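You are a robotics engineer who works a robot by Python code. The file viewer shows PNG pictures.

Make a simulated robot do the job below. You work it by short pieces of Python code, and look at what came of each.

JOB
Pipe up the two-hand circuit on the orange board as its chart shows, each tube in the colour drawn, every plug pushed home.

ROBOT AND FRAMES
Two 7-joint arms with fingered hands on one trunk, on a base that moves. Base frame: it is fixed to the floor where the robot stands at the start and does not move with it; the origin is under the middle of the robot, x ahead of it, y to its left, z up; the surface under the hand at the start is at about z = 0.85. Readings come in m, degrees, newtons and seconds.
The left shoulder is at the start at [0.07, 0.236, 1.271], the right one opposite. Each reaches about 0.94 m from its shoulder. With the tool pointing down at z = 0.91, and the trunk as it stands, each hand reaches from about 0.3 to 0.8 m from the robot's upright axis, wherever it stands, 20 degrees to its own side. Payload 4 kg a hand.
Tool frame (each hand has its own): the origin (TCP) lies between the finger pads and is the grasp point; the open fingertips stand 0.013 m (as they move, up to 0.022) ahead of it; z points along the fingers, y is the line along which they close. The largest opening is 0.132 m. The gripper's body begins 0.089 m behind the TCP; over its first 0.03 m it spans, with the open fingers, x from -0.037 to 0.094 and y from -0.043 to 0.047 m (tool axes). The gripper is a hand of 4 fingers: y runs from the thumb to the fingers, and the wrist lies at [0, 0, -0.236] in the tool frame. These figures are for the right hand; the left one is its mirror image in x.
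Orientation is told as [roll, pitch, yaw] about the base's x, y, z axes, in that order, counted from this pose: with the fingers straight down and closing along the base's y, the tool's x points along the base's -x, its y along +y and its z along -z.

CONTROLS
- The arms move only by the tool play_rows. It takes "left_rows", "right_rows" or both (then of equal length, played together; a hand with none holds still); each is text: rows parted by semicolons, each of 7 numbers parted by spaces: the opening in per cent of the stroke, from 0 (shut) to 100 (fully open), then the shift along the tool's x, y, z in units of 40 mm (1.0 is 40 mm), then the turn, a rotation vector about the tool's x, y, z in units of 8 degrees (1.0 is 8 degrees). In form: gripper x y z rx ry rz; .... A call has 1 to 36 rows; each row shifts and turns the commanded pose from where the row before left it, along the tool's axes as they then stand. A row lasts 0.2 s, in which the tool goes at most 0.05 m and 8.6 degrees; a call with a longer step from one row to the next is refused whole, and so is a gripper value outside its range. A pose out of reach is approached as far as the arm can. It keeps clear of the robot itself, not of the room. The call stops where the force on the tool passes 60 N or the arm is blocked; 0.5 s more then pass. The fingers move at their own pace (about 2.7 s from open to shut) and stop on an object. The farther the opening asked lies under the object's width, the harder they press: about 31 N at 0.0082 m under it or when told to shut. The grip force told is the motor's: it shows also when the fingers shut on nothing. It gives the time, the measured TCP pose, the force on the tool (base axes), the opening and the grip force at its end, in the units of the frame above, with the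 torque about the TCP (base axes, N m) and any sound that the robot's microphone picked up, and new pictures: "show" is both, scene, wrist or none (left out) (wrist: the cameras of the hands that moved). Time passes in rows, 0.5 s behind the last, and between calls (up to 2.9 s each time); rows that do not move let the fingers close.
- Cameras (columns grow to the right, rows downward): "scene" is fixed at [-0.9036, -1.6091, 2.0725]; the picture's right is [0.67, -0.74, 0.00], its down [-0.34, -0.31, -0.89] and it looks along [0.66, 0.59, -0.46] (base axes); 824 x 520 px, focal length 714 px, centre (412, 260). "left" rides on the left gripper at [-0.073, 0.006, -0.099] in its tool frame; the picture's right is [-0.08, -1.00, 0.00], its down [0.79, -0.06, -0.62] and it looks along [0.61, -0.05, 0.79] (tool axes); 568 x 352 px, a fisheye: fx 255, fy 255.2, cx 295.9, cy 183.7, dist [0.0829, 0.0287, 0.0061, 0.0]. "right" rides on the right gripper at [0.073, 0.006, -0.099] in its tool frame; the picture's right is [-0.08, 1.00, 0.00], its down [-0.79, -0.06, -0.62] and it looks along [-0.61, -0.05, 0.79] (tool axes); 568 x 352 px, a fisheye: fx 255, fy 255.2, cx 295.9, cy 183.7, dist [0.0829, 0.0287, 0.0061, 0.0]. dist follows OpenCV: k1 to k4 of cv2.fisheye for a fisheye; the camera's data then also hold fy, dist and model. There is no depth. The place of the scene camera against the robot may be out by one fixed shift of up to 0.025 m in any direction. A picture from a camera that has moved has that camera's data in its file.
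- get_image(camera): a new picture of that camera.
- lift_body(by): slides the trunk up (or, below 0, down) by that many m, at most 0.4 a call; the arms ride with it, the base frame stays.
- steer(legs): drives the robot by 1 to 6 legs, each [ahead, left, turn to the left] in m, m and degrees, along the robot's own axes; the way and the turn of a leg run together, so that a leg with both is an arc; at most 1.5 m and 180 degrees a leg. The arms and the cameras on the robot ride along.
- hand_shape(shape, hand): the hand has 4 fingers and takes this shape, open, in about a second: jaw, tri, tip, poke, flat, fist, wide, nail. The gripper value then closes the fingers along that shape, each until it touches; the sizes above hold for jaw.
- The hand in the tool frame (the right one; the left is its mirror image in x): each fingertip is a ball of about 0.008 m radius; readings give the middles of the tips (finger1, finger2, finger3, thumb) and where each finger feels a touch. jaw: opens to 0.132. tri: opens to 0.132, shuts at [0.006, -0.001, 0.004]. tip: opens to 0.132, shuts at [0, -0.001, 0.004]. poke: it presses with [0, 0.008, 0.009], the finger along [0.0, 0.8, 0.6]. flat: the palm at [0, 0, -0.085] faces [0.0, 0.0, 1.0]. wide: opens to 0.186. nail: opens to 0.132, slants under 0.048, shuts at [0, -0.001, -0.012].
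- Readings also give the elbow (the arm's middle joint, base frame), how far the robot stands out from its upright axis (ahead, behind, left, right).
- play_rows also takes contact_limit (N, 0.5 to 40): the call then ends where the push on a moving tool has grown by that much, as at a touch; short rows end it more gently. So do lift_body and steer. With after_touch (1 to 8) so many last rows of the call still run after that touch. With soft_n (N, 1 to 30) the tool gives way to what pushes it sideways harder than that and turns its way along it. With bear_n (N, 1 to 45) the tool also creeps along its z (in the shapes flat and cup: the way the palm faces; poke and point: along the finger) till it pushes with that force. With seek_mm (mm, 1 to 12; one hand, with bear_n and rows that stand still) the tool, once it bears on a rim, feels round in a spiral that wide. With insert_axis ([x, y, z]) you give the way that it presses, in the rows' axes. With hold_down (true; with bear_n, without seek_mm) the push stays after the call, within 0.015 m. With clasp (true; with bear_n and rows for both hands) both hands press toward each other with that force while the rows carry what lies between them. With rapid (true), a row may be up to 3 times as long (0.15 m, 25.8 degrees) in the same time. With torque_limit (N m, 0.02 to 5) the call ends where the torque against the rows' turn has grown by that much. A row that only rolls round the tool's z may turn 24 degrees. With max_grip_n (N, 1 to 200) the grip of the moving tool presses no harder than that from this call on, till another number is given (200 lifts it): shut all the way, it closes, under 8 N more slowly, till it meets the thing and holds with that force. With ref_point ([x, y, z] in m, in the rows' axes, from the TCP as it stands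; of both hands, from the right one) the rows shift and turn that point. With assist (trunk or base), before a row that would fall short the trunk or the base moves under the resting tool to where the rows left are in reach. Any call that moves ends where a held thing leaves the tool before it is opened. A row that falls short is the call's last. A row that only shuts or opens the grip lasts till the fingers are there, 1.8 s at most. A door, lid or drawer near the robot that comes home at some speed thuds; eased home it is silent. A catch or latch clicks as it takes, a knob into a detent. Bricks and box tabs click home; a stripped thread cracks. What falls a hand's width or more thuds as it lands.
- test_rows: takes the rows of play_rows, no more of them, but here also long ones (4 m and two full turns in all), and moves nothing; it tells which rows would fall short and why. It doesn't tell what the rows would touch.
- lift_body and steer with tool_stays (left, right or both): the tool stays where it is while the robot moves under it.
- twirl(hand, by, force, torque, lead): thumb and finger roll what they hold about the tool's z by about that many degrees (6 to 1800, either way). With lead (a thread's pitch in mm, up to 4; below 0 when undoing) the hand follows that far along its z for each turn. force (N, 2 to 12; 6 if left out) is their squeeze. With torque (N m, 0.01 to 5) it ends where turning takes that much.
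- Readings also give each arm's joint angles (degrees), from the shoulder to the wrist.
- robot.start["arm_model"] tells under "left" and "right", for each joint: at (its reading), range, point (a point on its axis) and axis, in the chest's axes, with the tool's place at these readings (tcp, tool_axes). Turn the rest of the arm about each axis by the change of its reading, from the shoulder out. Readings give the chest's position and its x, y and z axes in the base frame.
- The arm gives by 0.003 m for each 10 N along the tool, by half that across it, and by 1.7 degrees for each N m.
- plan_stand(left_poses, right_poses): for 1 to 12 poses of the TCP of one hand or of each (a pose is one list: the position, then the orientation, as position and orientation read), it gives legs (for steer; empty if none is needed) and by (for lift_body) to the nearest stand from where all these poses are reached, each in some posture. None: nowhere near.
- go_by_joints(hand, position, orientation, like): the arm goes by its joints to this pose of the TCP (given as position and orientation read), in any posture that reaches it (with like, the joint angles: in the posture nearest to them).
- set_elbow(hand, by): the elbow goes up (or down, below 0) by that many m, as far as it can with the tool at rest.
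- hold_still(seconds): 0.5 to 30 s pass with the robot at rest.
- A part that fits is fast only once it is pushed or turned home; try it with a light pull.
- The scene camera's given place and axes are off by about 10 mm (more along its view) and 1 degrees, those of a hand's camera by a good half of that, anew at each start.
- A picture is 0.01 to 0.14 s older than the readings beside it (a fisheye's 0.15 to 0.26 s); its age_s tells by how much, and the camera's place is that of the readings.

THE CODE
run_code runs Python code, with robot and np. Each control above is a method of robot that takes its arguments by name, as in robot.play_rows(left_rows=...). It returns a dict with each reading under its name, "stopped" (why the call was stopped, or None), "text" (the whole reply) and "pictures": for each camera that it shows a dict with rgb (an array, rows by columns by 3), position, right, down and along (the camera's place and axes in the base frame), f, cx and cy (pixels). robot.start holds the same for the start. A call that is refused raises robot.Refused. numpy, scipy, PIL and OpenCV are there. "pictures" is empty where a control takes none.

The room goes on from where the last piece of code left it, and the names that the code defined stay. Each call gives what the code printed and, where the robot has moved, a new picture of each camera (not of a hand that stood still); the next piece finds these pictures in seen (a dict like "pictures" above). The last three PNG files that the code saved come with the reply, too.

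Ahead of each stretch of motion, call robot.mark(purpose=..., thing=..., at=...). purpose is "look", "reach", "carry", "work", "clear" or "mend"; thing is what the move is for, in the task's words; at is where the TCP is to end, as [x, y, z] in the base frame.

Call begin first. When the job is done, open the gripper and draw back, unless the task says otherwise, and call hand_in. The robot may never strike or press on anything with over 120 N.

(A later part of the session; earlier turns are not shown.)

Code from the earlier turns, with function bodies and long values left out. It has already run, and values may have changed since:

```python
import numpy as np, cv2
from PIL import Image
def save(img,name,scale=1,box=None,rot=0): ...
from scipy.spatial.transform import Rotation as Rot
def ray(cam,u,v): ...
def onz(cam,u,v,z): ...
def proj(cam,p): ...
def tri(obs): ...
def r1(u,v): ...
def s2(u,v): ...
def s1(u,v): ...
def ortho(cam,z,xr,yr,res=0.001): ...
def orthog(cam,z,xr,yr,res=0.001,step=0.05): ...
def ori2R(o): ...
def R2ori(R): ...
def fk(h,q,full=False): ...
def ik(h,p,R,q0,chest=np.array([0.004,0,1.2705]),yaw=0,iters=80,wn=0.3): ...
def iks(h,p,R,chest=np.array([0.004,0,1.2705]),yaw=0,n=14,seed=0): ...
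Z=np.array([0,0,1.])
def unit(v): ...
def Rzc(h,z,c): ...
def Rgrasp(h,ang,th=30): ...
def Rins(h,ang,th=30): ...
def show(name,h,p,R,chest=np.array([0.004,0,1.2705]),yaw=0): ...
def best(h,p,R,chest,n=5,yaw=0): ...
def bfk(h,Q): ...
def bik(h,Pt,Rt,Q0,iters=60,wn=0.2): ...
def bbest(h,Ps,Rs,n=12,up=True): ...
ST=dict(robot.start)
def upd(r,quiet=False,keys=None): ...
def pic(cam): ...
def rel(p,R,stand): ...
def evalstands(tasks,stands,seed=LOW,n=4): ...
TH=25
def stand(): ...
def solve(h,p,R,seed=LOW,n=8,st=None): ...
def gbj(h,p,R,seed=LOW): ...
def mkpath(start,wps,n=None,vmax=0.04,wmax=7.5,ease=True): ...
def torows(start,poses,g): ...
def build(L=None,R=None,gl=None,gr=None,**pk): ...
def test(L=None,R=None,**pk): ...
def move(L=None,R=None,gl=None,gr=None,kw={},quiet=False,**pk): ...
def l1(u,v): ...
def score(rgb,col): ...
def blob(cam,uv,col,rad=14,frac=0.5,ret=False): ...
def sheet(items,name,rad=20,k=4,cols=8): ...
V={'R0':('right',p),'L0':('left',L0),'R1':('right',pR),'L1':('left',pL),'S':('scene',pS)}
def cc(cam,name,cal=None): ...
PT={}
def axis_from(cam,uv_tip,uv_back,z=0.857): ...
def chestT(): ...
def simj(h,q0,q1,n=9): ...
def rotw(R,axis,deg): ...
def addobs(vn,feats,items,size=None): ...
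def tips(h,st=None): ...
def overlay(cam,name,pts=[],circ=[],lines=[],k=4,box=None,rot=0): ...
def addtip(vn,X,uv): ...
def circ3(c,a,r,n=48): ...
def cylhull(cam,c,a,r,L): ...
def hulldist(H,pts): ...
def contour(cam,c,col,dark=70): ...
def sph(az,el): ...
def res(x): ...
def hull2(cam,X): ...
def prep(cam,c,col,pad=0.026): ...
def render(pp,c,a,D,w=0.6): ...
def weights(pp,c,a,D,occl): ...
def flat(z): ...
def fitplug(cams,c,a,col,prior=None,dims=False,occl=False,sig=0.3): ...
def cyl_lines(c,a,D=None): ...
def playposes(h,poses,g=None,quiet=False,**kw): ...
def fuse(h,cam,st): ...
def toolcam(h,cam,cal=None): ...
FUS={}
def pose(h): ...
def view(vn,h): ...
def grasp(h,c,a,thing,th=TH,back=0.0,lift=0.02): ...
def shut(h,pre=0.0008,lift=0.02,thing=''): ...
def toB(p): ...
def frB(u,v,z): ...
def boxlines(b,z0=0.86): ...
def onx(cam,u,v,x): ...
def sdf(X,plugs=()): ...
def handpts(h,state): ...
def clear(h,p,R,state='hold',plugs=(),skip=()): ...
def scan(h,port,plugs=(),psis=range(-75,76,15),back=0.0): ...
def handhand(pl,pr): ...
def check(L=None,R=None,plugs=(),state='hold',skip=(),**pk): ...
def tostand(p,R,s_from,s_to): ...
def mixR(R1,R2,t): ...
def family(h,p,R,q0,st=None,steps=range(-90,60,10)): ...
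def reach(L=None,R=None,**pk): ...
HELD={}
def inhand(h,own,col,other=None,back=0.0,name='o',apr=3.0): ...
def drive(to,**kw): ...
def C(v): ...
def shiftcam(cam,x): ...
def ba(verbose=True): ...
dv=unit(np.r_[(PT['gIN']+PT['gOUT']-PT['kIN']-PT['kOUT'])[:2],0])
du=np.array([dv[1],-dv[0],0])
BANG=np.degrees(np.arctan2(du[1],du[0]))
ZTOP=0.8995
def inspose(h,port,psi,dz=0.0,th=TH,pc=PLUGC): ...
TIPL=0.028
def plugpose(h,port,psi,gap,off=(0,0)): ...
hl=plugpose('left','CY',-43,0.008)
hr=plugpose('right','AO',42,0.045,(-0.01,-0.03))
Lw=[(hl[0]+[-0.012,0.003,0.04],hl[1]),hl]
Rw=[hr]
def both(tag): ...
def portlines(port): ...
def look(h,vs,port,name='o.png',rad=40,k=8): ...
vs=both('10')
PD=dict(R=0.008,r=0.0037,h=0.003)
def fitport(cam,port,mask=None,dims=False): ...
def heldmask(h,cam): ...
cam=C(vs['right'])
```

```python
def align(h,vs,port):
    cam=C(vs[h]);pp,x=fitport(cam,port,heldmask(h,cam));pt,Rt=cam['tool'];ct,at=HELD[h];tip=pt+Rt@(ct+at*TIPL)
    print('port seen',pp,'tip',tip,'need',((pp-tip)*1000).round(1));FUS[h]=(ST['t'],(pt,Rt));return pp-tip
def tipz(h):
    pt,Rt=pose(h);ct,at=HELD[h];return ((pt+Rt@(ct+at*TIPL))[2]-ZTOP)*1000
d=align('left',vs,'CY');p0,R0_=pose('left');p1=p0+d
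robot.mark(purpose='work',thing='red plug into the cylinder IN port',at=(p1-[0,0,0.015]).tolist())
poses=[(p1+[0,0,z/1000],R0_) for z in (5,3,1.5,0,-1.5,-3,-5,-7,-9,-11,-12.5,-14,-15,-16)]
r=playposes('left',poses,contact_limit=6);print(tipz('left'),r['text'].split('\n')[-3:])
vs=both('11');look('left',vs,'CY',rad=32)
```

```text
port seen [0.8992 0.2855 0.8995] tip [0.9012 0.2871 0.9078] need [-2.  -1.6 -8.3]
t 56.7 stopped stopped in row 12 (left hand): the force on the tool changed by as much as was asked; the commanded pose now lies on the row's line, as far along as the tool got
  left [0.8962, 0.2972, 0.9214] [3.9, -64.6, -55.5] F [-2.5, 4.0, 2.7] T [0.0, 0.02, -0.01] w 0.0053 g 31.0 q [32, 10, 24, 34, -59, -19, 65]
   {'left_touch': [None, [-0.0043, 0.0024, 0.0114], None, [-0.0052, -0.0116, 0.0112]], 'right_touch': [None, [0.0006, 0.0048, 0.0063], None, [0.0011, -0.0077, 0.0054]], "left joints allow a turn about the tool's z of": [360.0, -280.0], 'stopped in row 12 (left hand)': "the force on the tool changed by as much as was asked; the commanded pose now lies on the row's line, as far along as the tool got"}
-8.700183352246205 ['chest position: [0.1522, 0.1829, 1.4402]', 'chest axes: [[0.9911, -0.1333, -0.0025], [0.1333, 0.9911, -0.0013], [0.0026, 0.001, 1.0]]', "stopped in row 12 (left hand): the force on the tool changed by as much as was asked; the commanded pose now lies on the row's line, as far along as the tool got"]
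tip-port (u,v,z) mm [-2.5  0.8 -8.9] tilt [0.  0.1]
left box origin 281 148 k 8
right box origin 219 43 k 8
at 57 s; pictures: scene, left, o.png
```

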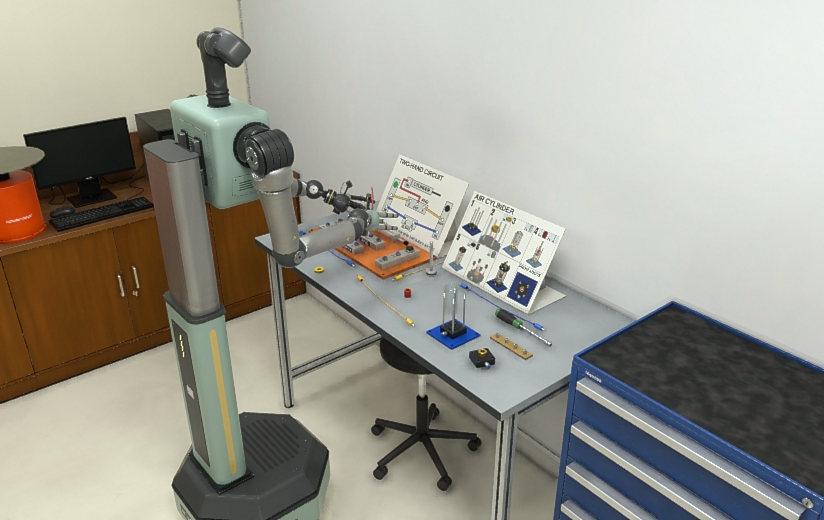

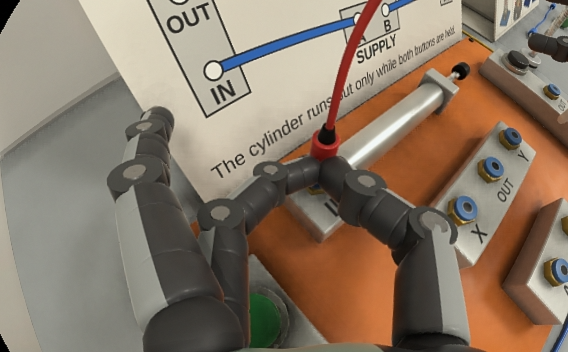

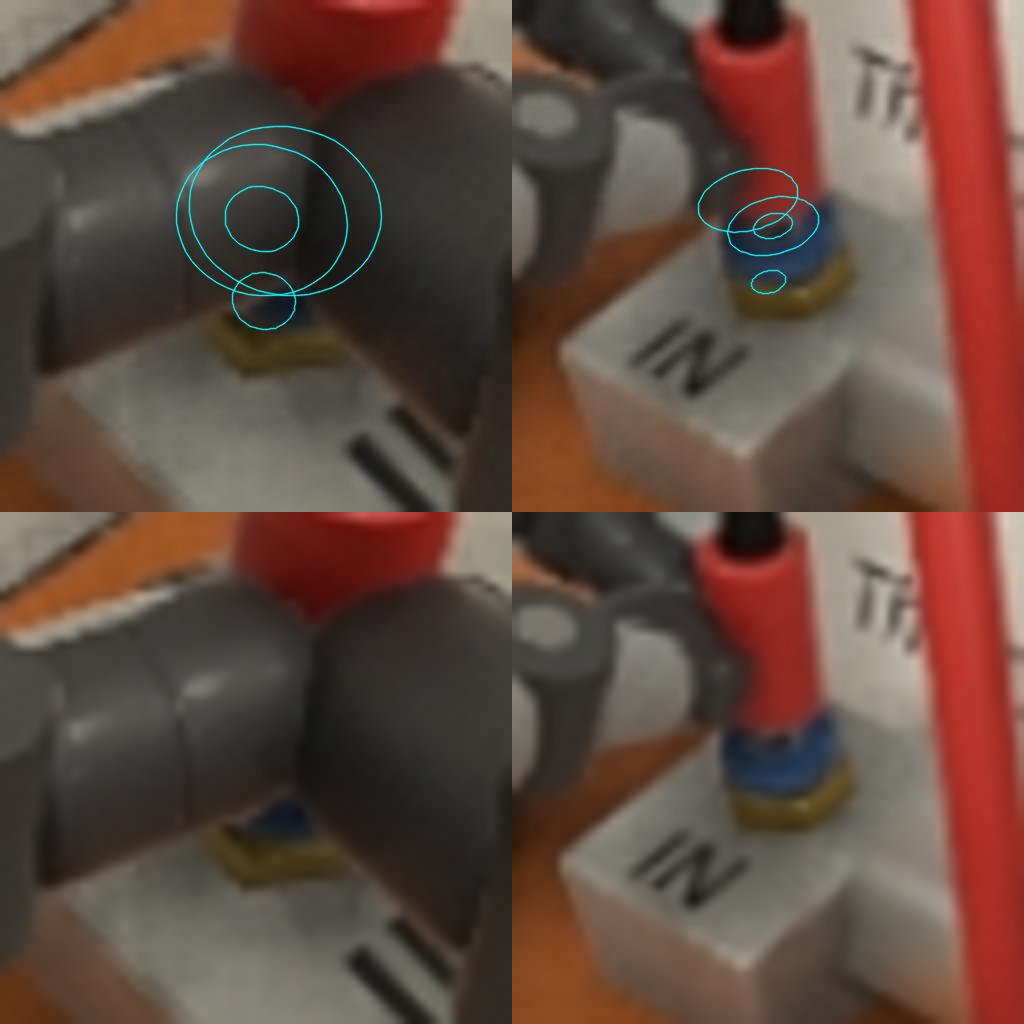

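```python
print(ST['left_fingertips'])
def localize(vn,ports,mask=None):
    cam=C(vn);xs=np.array([fitport(cam,p_,mask)[1][:2] for p_ in ports]);print('port shifts',dict(zip(ports,xs.round(1).tolist())));return np.r_[np.median(xs,0)/1000,0]
def standing(vns,port,col,z0,shift=None):
    def prior(c,a): return np.r_[(c-PT[port])[:2]/0.001,a[:2]/0.03]
    c,a,D,sd=fitplug([C(v) for v in vns],np.r_[PT[port][:2],z0],-Z,col,prior=prior,occl=True);return c,a
shL=localize('L11',['X','AO','Y']);shR=localize('R11',['X','Y','B'])
c,a=standing(['R11'],'CY','red',0.917);print(c,a,'gap under body',(c[2]-0.0131-ZTOP)*1000)
u,v=proj(C('R11'),c).round().astype(int);overlay(C('R11'),'o.png',[],[],cyl_lines(c,a)[:2]+portlines('CY'),box=(u-30,v-30,u+30,v+40),k=10)
PIN=np.array([0,-0.002,0.0035])
for psi in (-43,-40,-37):
    p,R=inspose('left','CY',psi,dz=0.004,pc=PIN);print(psi,clear('left',p,R,'hold',(),['CY'])[:2],clear('left',p,R,'open',(),['CY'])[:2])
```

```text
[[-0.0233, 0.0782, 0.0042], [0.0, 0.0029, 0.0033], [0.0225, 0.0879, -0.0009], [-0.0003, -0.01, 0.0011]]
port shifts {'X': [-2.1, -2.1], 'AO': [-1.6, -2.8], 'Y': [-2.3, -3.2]}
port shifts {'X': [-0.6, 0.2], 'Y': [-1.0, -1.5], 'B': [-1.4, -0.7]}
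[0.9032 0.2864 0.9183] [-0.1514 -0.0248 -0.9882] gap under body 5.656142515523932
-43 [(8.6, 'chart', 'sp-1'), (10.5, 'green', 'sp-1')] [(12.0, 'green', 'sp-1'), (16.0, 'chart', 'sp+1')]
-40 [(9.0, 'green', 'sp-1'), (11.8, 'chart', 'sp-1')] [(11.0, 'green', 'sp-1'), (19.3, 'barrel', 'th')]
-37 [(8.0, 'green', 'sp-1'), (15.1, 'chart', 'sp-1')] [(10.1, 'green', 'sp-1'), (19.1, 'barrel', 'th')]
at 57 s; pictures: o.png
```

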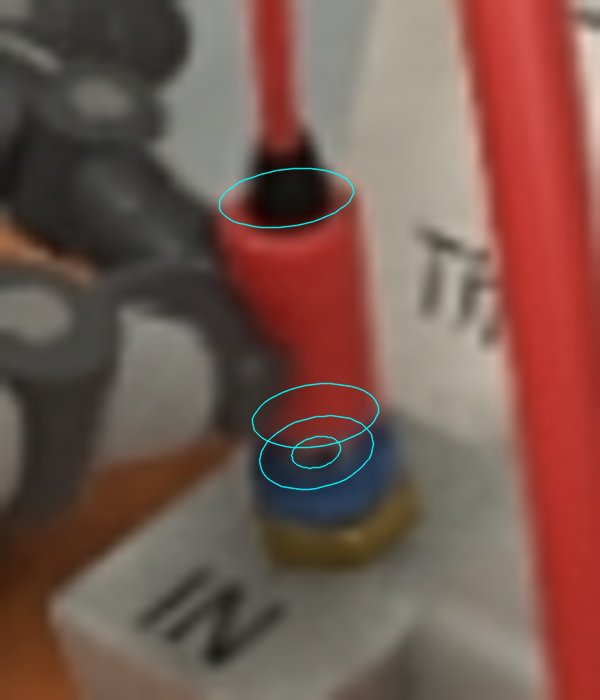

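```python
FUS['left']=(ST['t'],C('L11')['tool'])
p0,R0_=pose('left');Rn=Rins('left',-41+BANG)
tgt=np.r_[PT['CY'][:2],0.9215]+shL-Rn@PIN
fdef=np.array([-2.5,4.0,0])*0.00025
print(((tgt-p0)*1000).round(1))
robot.mark(purpose='mend',thing='red plug in the cylinder IN port',at=tgt.tolist())
poses=[(p0,R0_)]*2+mkpath((p0,R0_),[(tgt+fdef,Rn)],n=3)
r=playposes('left',poses,g=17);print(ST['left_fingertips'])
vs=both('12')
cam=C('L12');pt,Rt=cam['tool'];shL=localize('L12',['X','AO','Y'])
c,a=standing(['R12'],'CY','red',0.917);print(c,a,'gap under body',(c[2]-0.0131-ZTOP)*1000)
cl=np.r_[PT['CY'][:2],c[2]]+shL;print('plug centre in tool',Rt.T@(cl-pt))
overlay(cam,'o.png',[],[(t,0.008) for t in cam['ft']@Rt.T+pt],cyl_lines(cl,-Z)[:2],box=(250,110,380,220),k=6)
overlay(C('R12'),'o2.png',[],[],cyl_lines(c,a)[:2],box=(190,10,290,100),k=8)
```

```text
[ 2.4 -9.3  2. ]
t 59.6 stopped None
  left [0.8989, 0.2846, 0.9232] [-0.3, -60.4, -50.0] F [-0.2, 0.1, -0.6] T [0.01, 0.0, -0.01] w 0.0224 g 0.1 q [30, 7, 23, 43, -56, -26, 71]
   {'right_touch': [None, [0.0008, 0.0054, 0.0057], None, [0.0012, -0.0082, 0.0049]], "left joints allow a turn about the tool's z of": [360.0, -170.0]}
[[-0.0229, 0.1018, -0.0121], [-0.0004, 0.0187, 0.0052], [0.023, 0.1028, -0.0113], [0.0005, -0.0208, 0.0034]]
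port shifts {'X': [-0.2, 1.4], 'AO': [-2.0, -4.4], 'Y': [-2.8, -5.4]}
[0.9038 0.2871 0.9234] [ 0.1333  0.186  -0.9735] gap under body 10.76240195874323
plug centre in tool [-0.0006 -0.0008  0.0023]
at 60 s; pictures: scene, left, o.png, o2.png
```

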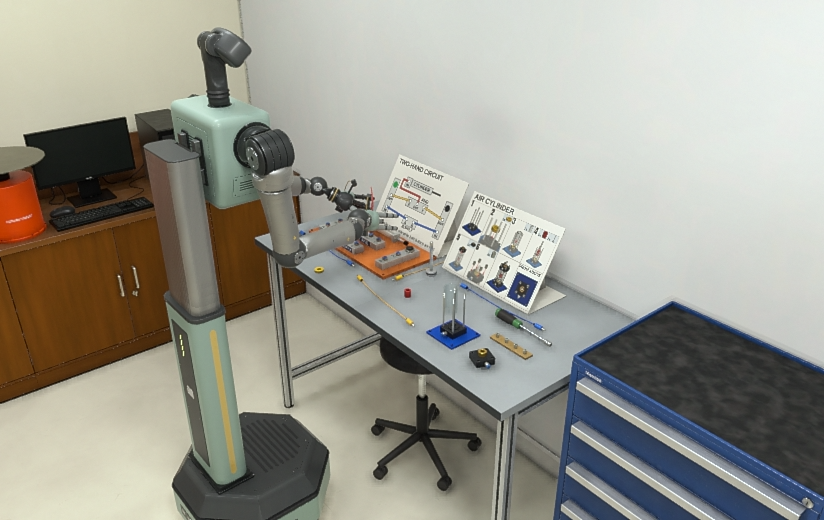

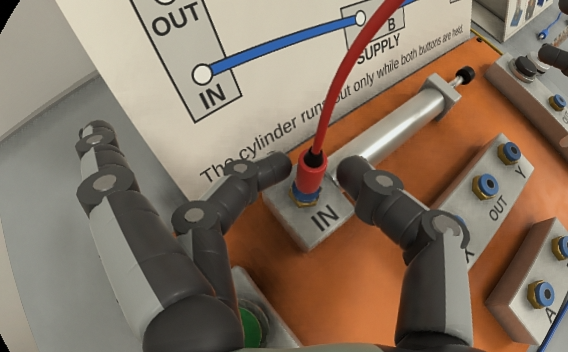

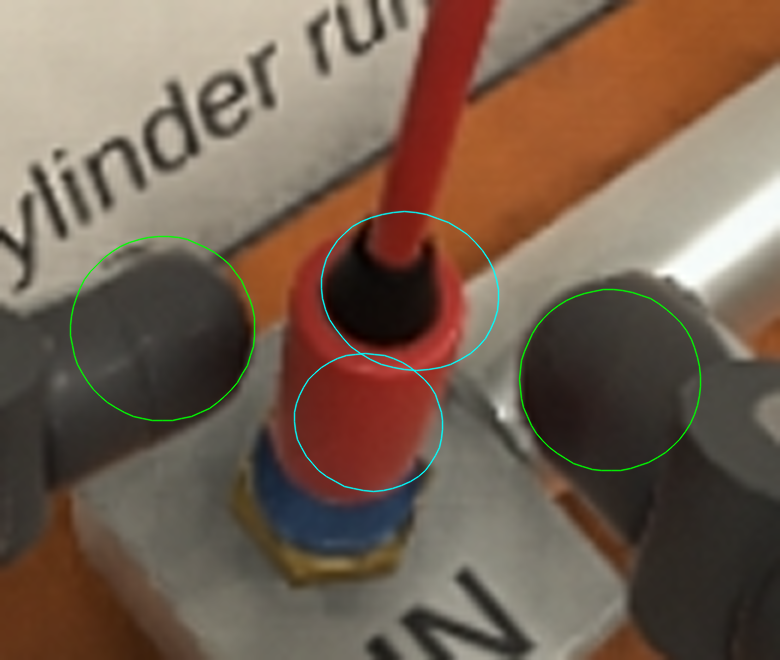

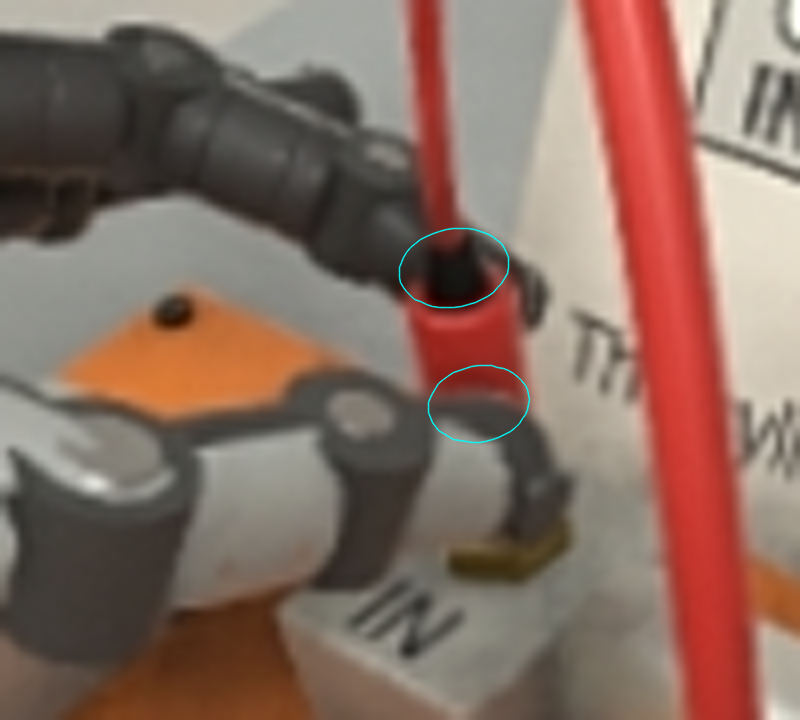

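```python
print(R2ori(Rn),R2ori(R0_),[R2ori(p_[1]).round(1) for p_ in poses],tgt)
print(r['text'])
r=upd(robot.hold_still(seconds=0.5),keys=['left'])
```

```text
[  0.     -60.     -50.0719] [  3.8101 -64.5223 -55.4153] [array([  3.8, -64.5, -55.4]), array([  3.8, -64.5, -55.4]), array([  2.7, -63.4, -53.9]), array([  0.8, -61.1, -51.3]), array([  0. , -60. , -50.1])] [0.8989 0.2882 0.9233]
t: 59.6
left_position: [0.8989, 0.2846, 0.9232]
left_orientation: [-0.3, -60.4, -50.0]
left_force: [-0.2, 0.1, -0.6]
left_wrist_torque: [0.01, 0.0, -0.01]
left_width: 0.0224
left_finger_force: 0.1
left_shape: tip
left_fingertips: [[-0.0229, 0.1018, -0.0121], [-0.0004, 0.0187, 0.0052], [0.023, 0.1028, -0.0113], [0.0005, -0.0208, 0.0034]]
left_joint angles: [30.2, 7.3, 22.6, 43.1, -55.9, -26.2, 70.9]
left_elbow: [0.45, 0.4348, 1.1573]
right_position: [0.7831, 0.1553, 0.9735]
right_orientation: [0.5, 65.4, -146.7]
right_force: [-0.5, -0.2, -0.8]
right_wrist_torque: [0.01, -0.03, 0.03]
right_width: 0.0094
right_finger_force: 14.2
right_shape: tip
right_fingertips: [[0.0227, 0.0878, -0.0013], [-0.0004, 0.0097, 0.0043], [-0.0227, 0.0879, -0.001], [-0.0003, -0.0137, 0.0024]]
right_touch: [-, [0.0008, 0.0054, 0.0057], -, [0.0012, -0.0082, 0.0049]]
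right_joint angles: [4.8, -7.2, -10.3, 84.1, -26.9, -27.5, 83.7]
right_elbow: [0.2482, -0.0213, 1.0979]
left joints allow a turn about the tool's z of: [360.0, -170.0]
trunk travel left (down, up): [-0.919, 0.021]
robot x, y, heading: [0.1481, 0.18, -7.6]
stands out: [0.811, 0.288, 0.445, 0.299]
chest position: [0.1533, 0.1827, 1.438]
chest axes: [[0.991, -0.1335, -0.0032], [0.1335, 0.9911, -0.0008], [0.0033, 0.0004, 1.0]]
t 60.1 stopped None
  left [0.8988, 0.2847, 0.9233] [-0.2, -60.3, -49.9] F [-0.2, 0.3, -0.1] T [0.03, -0.01, 0.0] w 0.0224 g 0.1 q [30, 7, 23, 43, -56, -26, 71]
   {'left_mean force': [-0.29, -0.4, 0.03], 'right_mean force': [-0.25, 0.02, -0.01], 'right_touch': [None, [0.0006, 0.005, 0.006], None, [0.001, -0.0077, 0.0049]]}
at 60 s; pictures: scene
```

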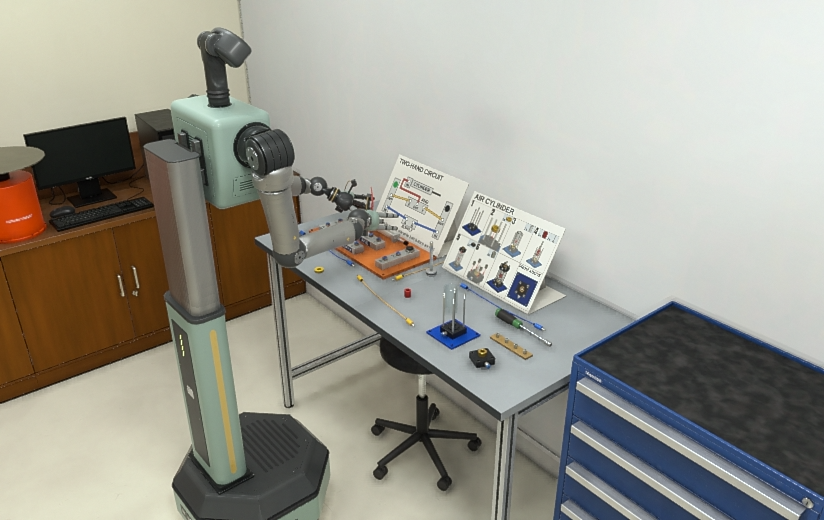

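```python
cam=view('L12','left');pt,Rt=cam['tool']
def standmask(c): return [np.r_[circ3(c+Z*0.013,Z,0.007),circ3(c-Z*0.013,Z,0.007)]]
shL=localize('L12',['AO','Y','A'])
def fitstanding(cam,port,col,z0=0.9175):
    pp=np.r_[PT[port][:2],ZTOP];c=np.r_[pp[:2],z0]
    for it in range(2):
        def prior(c,a): return np.r_[((c+a*(c[2]-ZTOP))-pp)[:2]/(0.002 if it==0 else 0.0003),a[:2]/0.02,(c[2]-z0)/0.002]
        c,a,D,sd=fitplug([cam],c,-Z,col,prior=prior,occl=True)
        pp,x=fitport(cam,port,[np.r_[circ3(c+a*0.013,a,0.007),circ3(c-a*0.013,a,0.007)],np.r_[circ3(c+a*0.013,a,0.003),circ3(c+a*0.018,a,0.003)]])
    return c,a,pp
c,a,pp=fitstanding(cam,'CY','red');print(c,a,pp,'gap',(c[2]-0.0131-ZTOP)*1000)
ft=cam['ft']@Rt.T+pt;mid=(ft[1]+ft[3])/2;print('pinch mid',mid,'plug-mid (fwd,side,z)',[(round(float((c-mid)@e)*1000,1)) for e in (unit(np.r_[Rt[:2,2],0]),Rt[:,1],Z)])
f=lambda X:np.r_[X,X[:1]]
overlay(cam,'o.png',[],[(t,0.008) for t in ft],cyl_lines(c,a)[:2]+[f(circ3(pp,Z,0.008))],box=(250,110,380,220),k=7)
```

```text
port shifts {'AO': [-1.7, -3.0], 'Y': [-2.4, -3.7], 'A': [-3.5, -2.6]}
[0.9005 0.284  0.9203] [-0.0449  0.0466 -0.9979] [0.8997 0.2852 0.8995] gap 7.659349249405811
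pinch mid [0.9    0.2819 0.9219] plug-mid (fwd,side,z) [-1.3, 1.8, -1.6]
at 60 s; pictures: o.png
```

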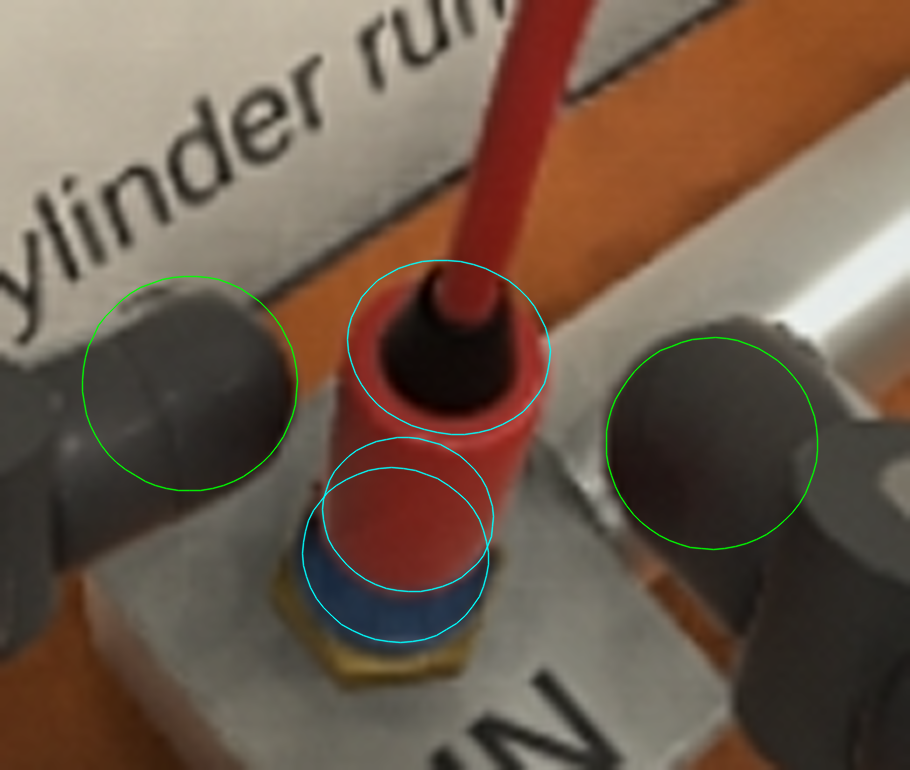

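```python
p0,R0_=pose('left');fw=unit(np.r_[R0_[:2,2],0])
p1=p0-0.001*fw+0.0018*R0_[:,1]+0.0015*Z
robot.mark(purpose='work',thing='red plug into the cylinder IN port',at=(p1-0.007*Z).tolist())
r=playposes('left',[(p1,R0_)]*6,g=[17,0,0,0,0,0]);print(ST['left_fingertips'])
if ST['left_finger_force']>20 and ST['left_width']>0.006:
    p1,R1=pose('left');z0=p1[2]
    r=playposes('left',[(p1-Z*0.001*k,R1) for k in range(1,15)],contact_limit=18)
    print('sank',(z0-pose('left')[0][2])*1000,ST['left_fingertips']);print([l for l in r['text'].split('\n') if 'sound' in l or 'click' in l or 'heard' in l])
vs=both('13')
save(V['L13'][1]['rgb'],'o.png',6,(250,110,380,220));save(V['R13'][1]['rgb'],'o2.png',8,(190,10,290,100))
```

```text
t 62.7 stopped None
  left [0.8981, 0.2875, 0.925] [-0.2, -60.3, -49.8] F [0.9, 0.2, 0.1] T [0.01, -0.02, 0.02] w 0.0098 g 31.2 q [30, 7, 23, 44, -56, -26, 71]
   {'left_mean force': [-0.27, -0.2, 0.09], 'left_touch': [None, [0.0, 0.0069, 0.0039], None, [0.0, -0.0073, 0.003]], 'right_mean force': [-0.1, -0.06, -0.14], 'right_touch': [None, [0.0016, 0.0049, 0.0058], None, [0.0013, -0.0085, 0.0054]], "left joints allow a turn about the tool's z of": [360.0, -170.0]}
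[[-0.0228, 0.0795, 0.003], [0.0004, 0.0115, 0.0049], [0.0233, 0.0792, 0.0035], [0.0002, -0.0128, 0.0031]]
t 65.8 stopped None
  left [0.8991, 0.286, 0.9184] [0.4, -60.6, -50.5] F [-1.7, -1.2, 11.4] T [-0.03, 0.0, 0.01] w 0.0098 g 30.6 q [32, 8, 22, 39, -55, -24, 69]
   {'left_touch': [None, [-0.0005, 0.0081, 0.0046], None, [0.0006, -0.0071, 0.0032]], 'right_touch': [None, [0.0015, 0.0051, 0.0058], None, [0.001, -0.0085, 0.0047]], "left joints allow a turn about the tool's z of": [360.0, -280.0], 'heard': 'snap'}
sank 6.60000000000005 [[-0.0228, 0.0795, 0.003], [0.0004, 0.0115, 0.0049], [0.0233, 0.0792, 0.0035], [0.0002, -0.0128, 0.0031]]
['heard: snap']
at 66 s; pictures: scene, left, o.png, o2.png
```

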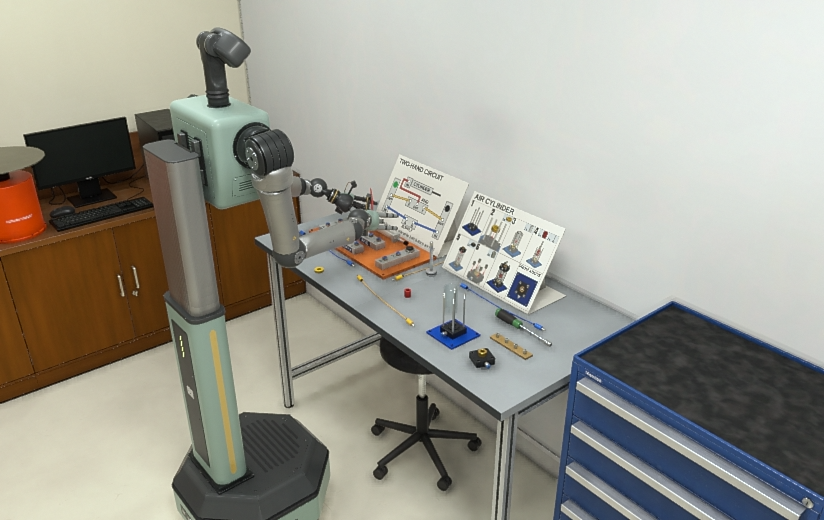

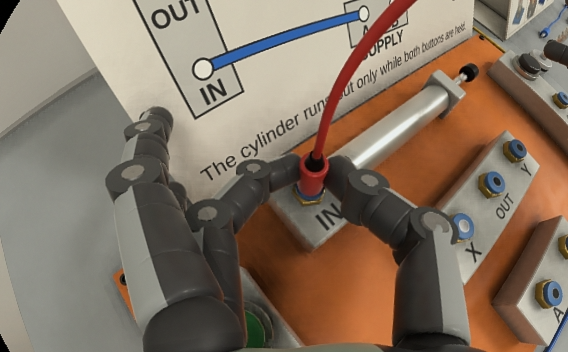

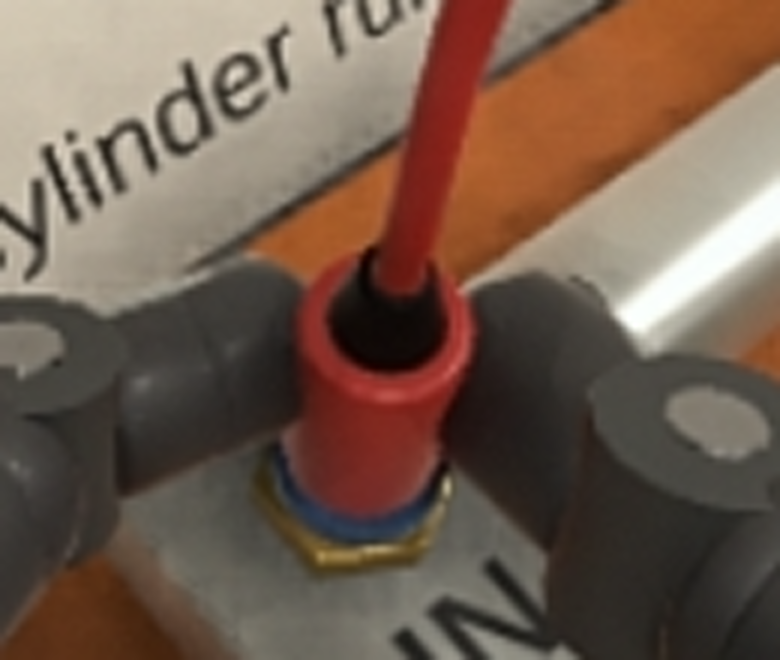

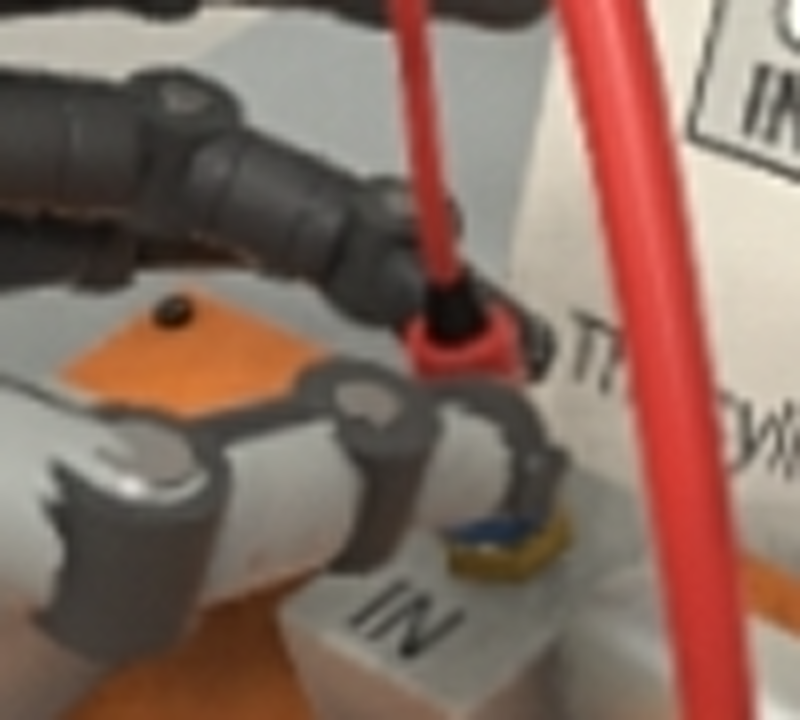

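```python
def shiftrows(h,d,n,g=None,**kw):
    p0,R0_=pose(h);return playposes(h,[(p0+np.array(d)*k/n,R0_) for k in range(1,n+1)],g=g,**kw)
zh=pose('left')[0][2]
robot.mark(purpose='work',thing='light pull on the red plug in the cylinder IN port',at=(pose('left')[0]+0.002*Z).tolist())
r=shiftrows('left',0.009*Z,4);print('rose',(pose('left')[0][2]-zh)*1000)
vs=both('14')
save(V['L14'][1]['rgb'],'o.png',6,(250,110,380,220));save(V['R14'][1]['rgb'],'o2.png',8,(190,10,290,100))
```

```text
t 66.9 stopped None
  left [0.8991, 0.2881, 0.9187] [-0.2, -60.0, -49.9] F [2.1, -1.4, 0.0] T [0.0, -0.07, 0.01] w 0.0097 g 31.3 q [30, 8, 22, 42, -56, -26, 70]
   {'left_touch': [None, [0.0, 0.0084, 0.0041], None, [0.0005, -0.0059, 0.0035]], 'right_touch': [None, [0.0009, 0.0046, 0.0061], None, [0.0007, -0.0084, 0.0047]], "left joints allow a turn about the tool's z of": [360.0, -180.0]}
rose 0.5180260882124976
at 67 s; pictures: scene, o.png, o2.png
```

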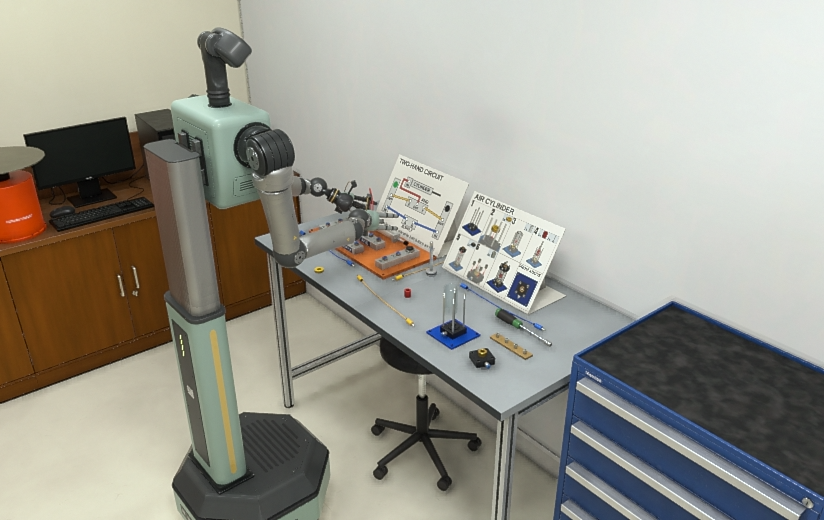

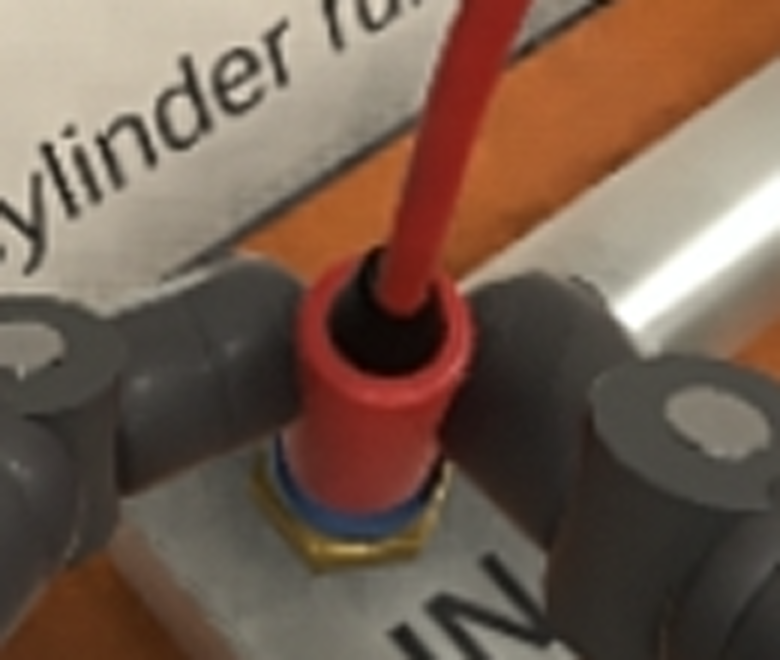

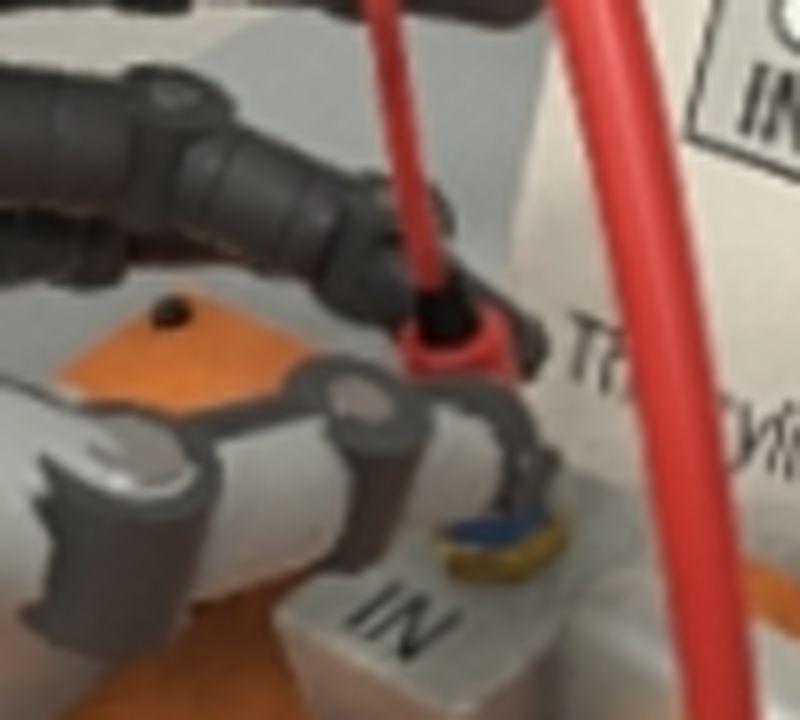

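```python
r=shiftrows('left',0.005*Z,4,contact_limit=5);print('rose',(pose('left')[0][2]-zh)*1000)
vs=both('15')
save(V['L15'][1]['rgb'],'o.png',6,(250,110,380,220));save(V['R15'][1]['rgb'],'o2.png',8,(190,10,290,100))
```

```text
t 68.0 stopped None
  left [0.8981, 0.288, 0.9219] [-0.2, -59.9, -49.9] F [2.1, -0.9, -4.9] T [0.01, -0.04, -0.01] w 0.0098 g 31.1 q [30, 7, 22, 43, -56, -26, 71]
   {'left_touch': [None, [0.0001, 0.0084, 0.0044], None, [-0.0002, -0.0065, 0.0033]], 'right_touch': [None, [0.0013, 0.0051, 0.0066], None, [0.001, -0.0078, 0.0054]], "left joints allow a turn about the tool's z of": [360.0, -170.0]}
rose 3.7180260882125893
at 68 s; pictures: scene, left, o.png, o2.png
```

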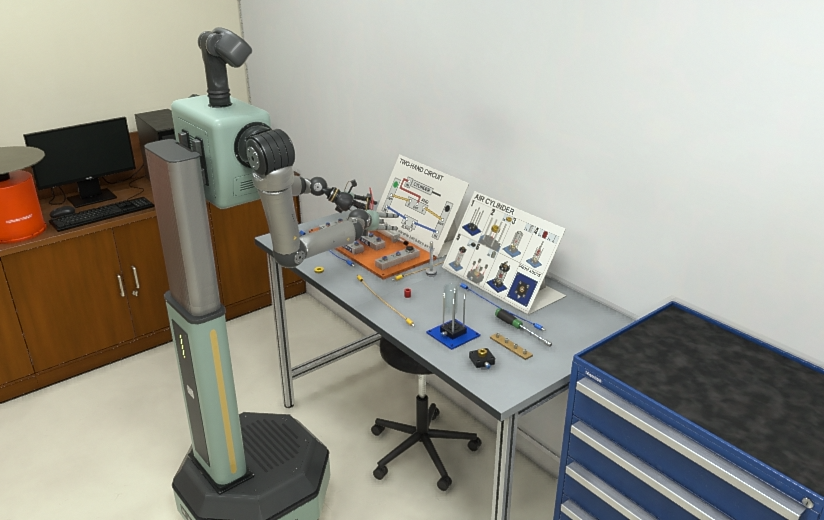

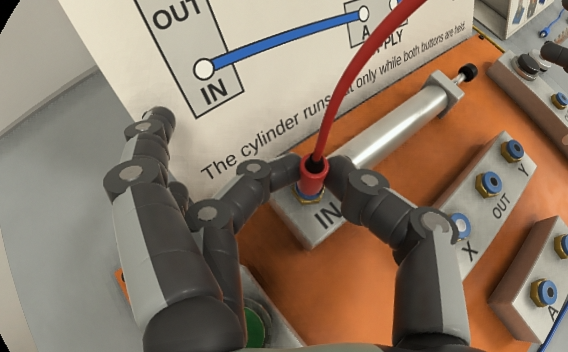

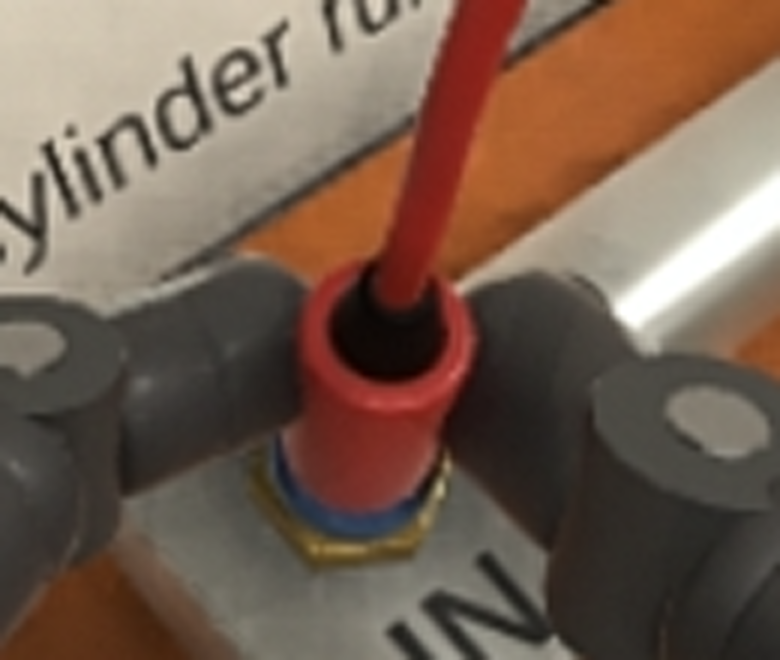

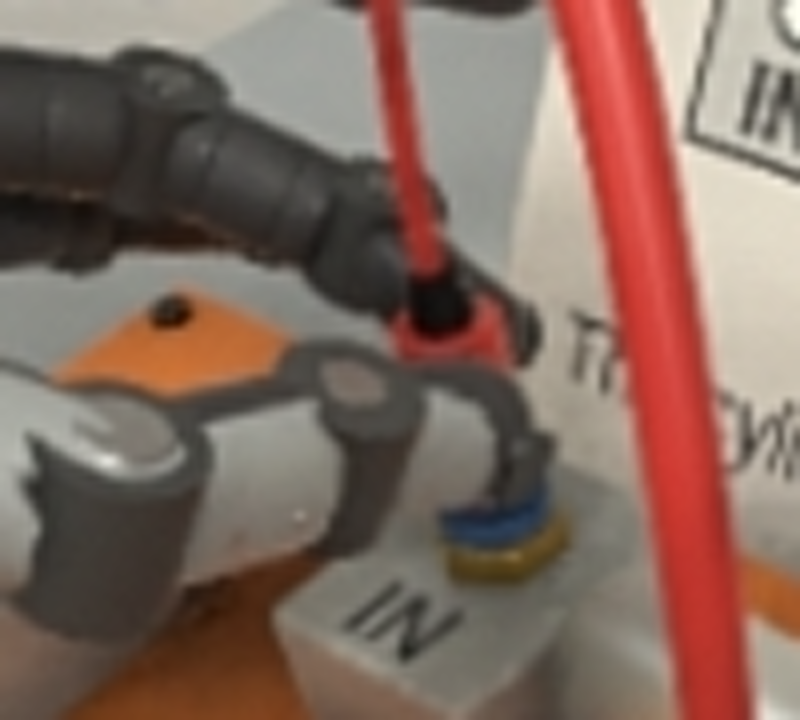

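```python
r=shiftrows('left',-0.005*Z,3);print('rose',(pose('left')[0][2]-zh)*1000)
vs=both('16')
k=10;tiles=[cv2.resize(V[v][1]['rgb'][35:90,228:272],None,fx=8,fy=8,interpolation=cv2.INTER_CUBIC) for v in ('R11','R13','R14','R15','R16')]
Image.fromarray(np.hstack(tiles)).save('o.png')
```

```text
t 68.9 stopped None
  left [0.8981, 0.2881, 0.9216] [0.1, -60.2, -50.3] F [1.7, -1.2, 0.7] T [-0.01, -0.08, -0.04] w 0.0098 g 31.7 q [30, 8, 22, 42, -56, -26, 70]
   {'left_touch': [None, [-0.0003, 0.008, 0.0043], None, [-0.0006, -0.0069, 0.003]], 'right_touch': [None, [0.0012, 0.0052, 0.0059], None, [0.0014, -0.008, 0.005]], "left joints allow a turn about the tool's z of": [360.0, -180.0]}
rose 3.4180260882125113
at 69 s; pictures: scene, o.png
```

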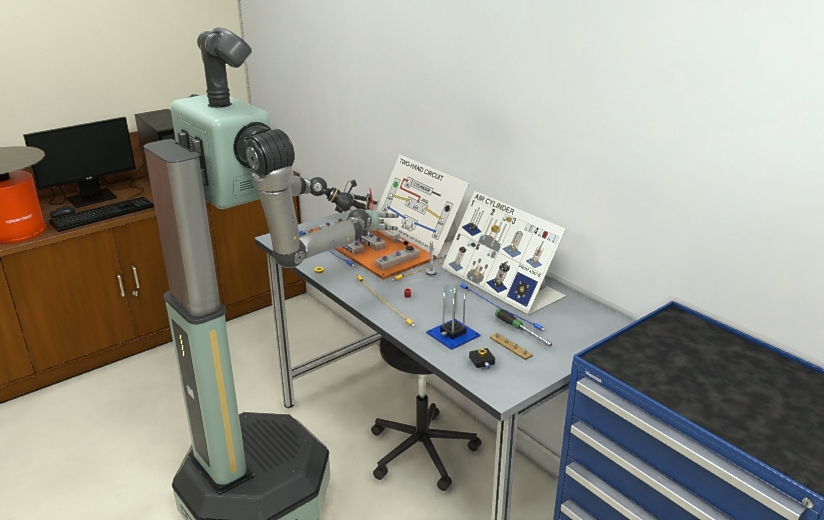

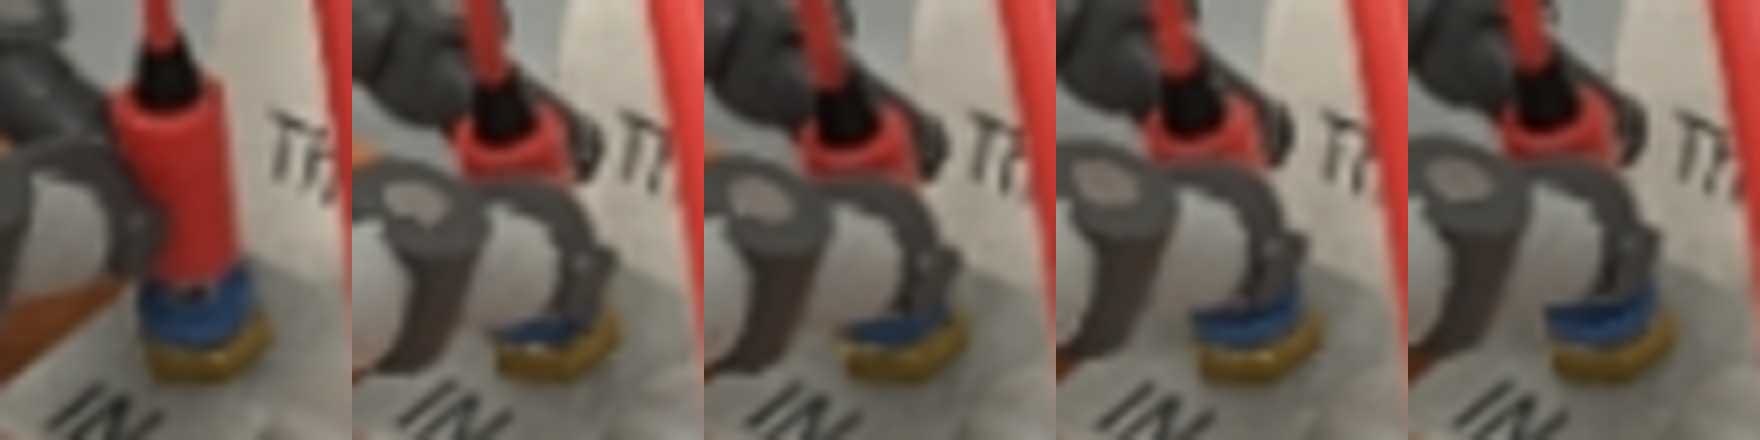

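```python
robot.mark(purpose='work',thing='red plug into the cylinder IN port',at=(pose('left')[0]-0.004*Z).tolist())
tiles=[];tot=0
for i in range(9):
    r=shiftrows('left',-0.003*Z,2,quiet=True);tot+=3
    print(tot,'z',round((ST['left_position'][2]-zh)*1000,1),'F',ST['left_force'],r.get('heard'),ST['left_width'],r['stopped'])
    tiles.append(cv2.resize(pic('right')['rgb'][35:90,234:268],None,fx=6,fy=6,interpolation=cv2.INTER_CUBIC))
    if ST['left_force'][2]>20 or ST['left_width']<0.007:break
Image.fromarray(np.hstack(tiles)).save('o.png')
```

```text
3 z 3.9 F [0.6, -1.1, 5.3] None 0.0099 None
6 z 2.4 F [0.4, -0.9, 9.9] None 0.0099 None
9 z -1.0 F [-1.5, -1.4, 9.8] None 0.0099 None
12 z -1.3 F [-0.9, -1.6, 14.2] None 0.0099 None
15 z -0.3 F [-5.0, -2.1, 20.6] None 0.0103 None
at 72 s; pictures: scene, left, o.png
```

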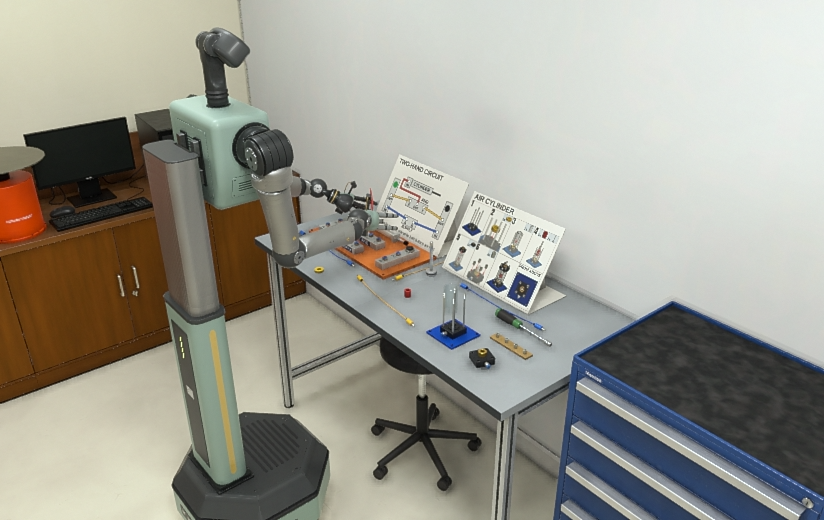

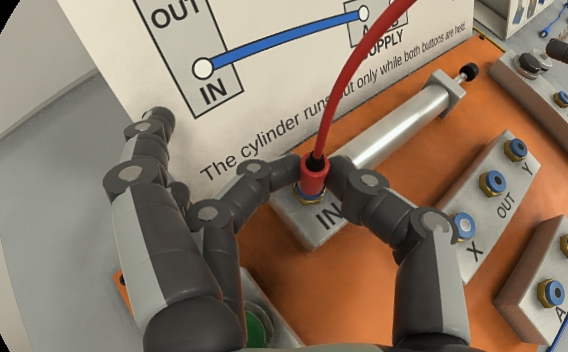

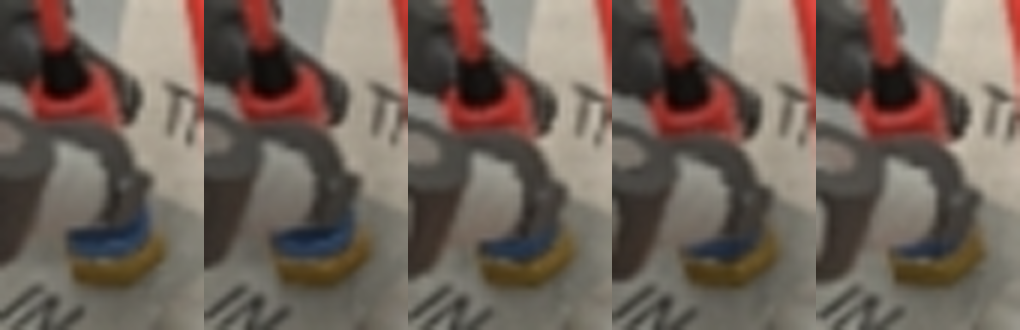

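```python
robot.mark(purpose='work',thing='light pull on the red plug in the cylinder IN port',at=(pose('left')[0]+0.001*Z).tolist())
r=shiftrows('left',0.015*Z,5)
tiles=tiles[-1:]+[cv2.resize(pic('right')['rgb'][35:90,234:268],None,fx=6,fy=6,interpolation=cv2.INTER_CUBIC)]
Image.fromarray(cv2.resize(np.hstack(tiles),None,fx=2,fy=2)).save('o.png')
print('z',round((ST['left_position'][2]-zh)*1000,1))
```

```text
t 73.5 stopped None
  left [0.8987, 0.2873, 0.9176] [-0.2, -59.9, -50.0] F [3.4, -0.1, -0.6] T [0.03, -0.05, 0.01] w 0.0099 g 31.0 q [30, 8, 22, 42, -56, -26, 71]
   {'left_touch': [None, [0.0001, 0.0083, 0.0041], None, [0.0, -0.0072, 0.0025]], 'right_touch': [None, [0.0008, 0.0042, 0.0053], None, [0.0011, -0.0075, 0.0051]], "left joints allow a turn about the tool's z of": [360.0, -170.0]}
z -0.6
at 73 s; pictures: scene, o.png
```

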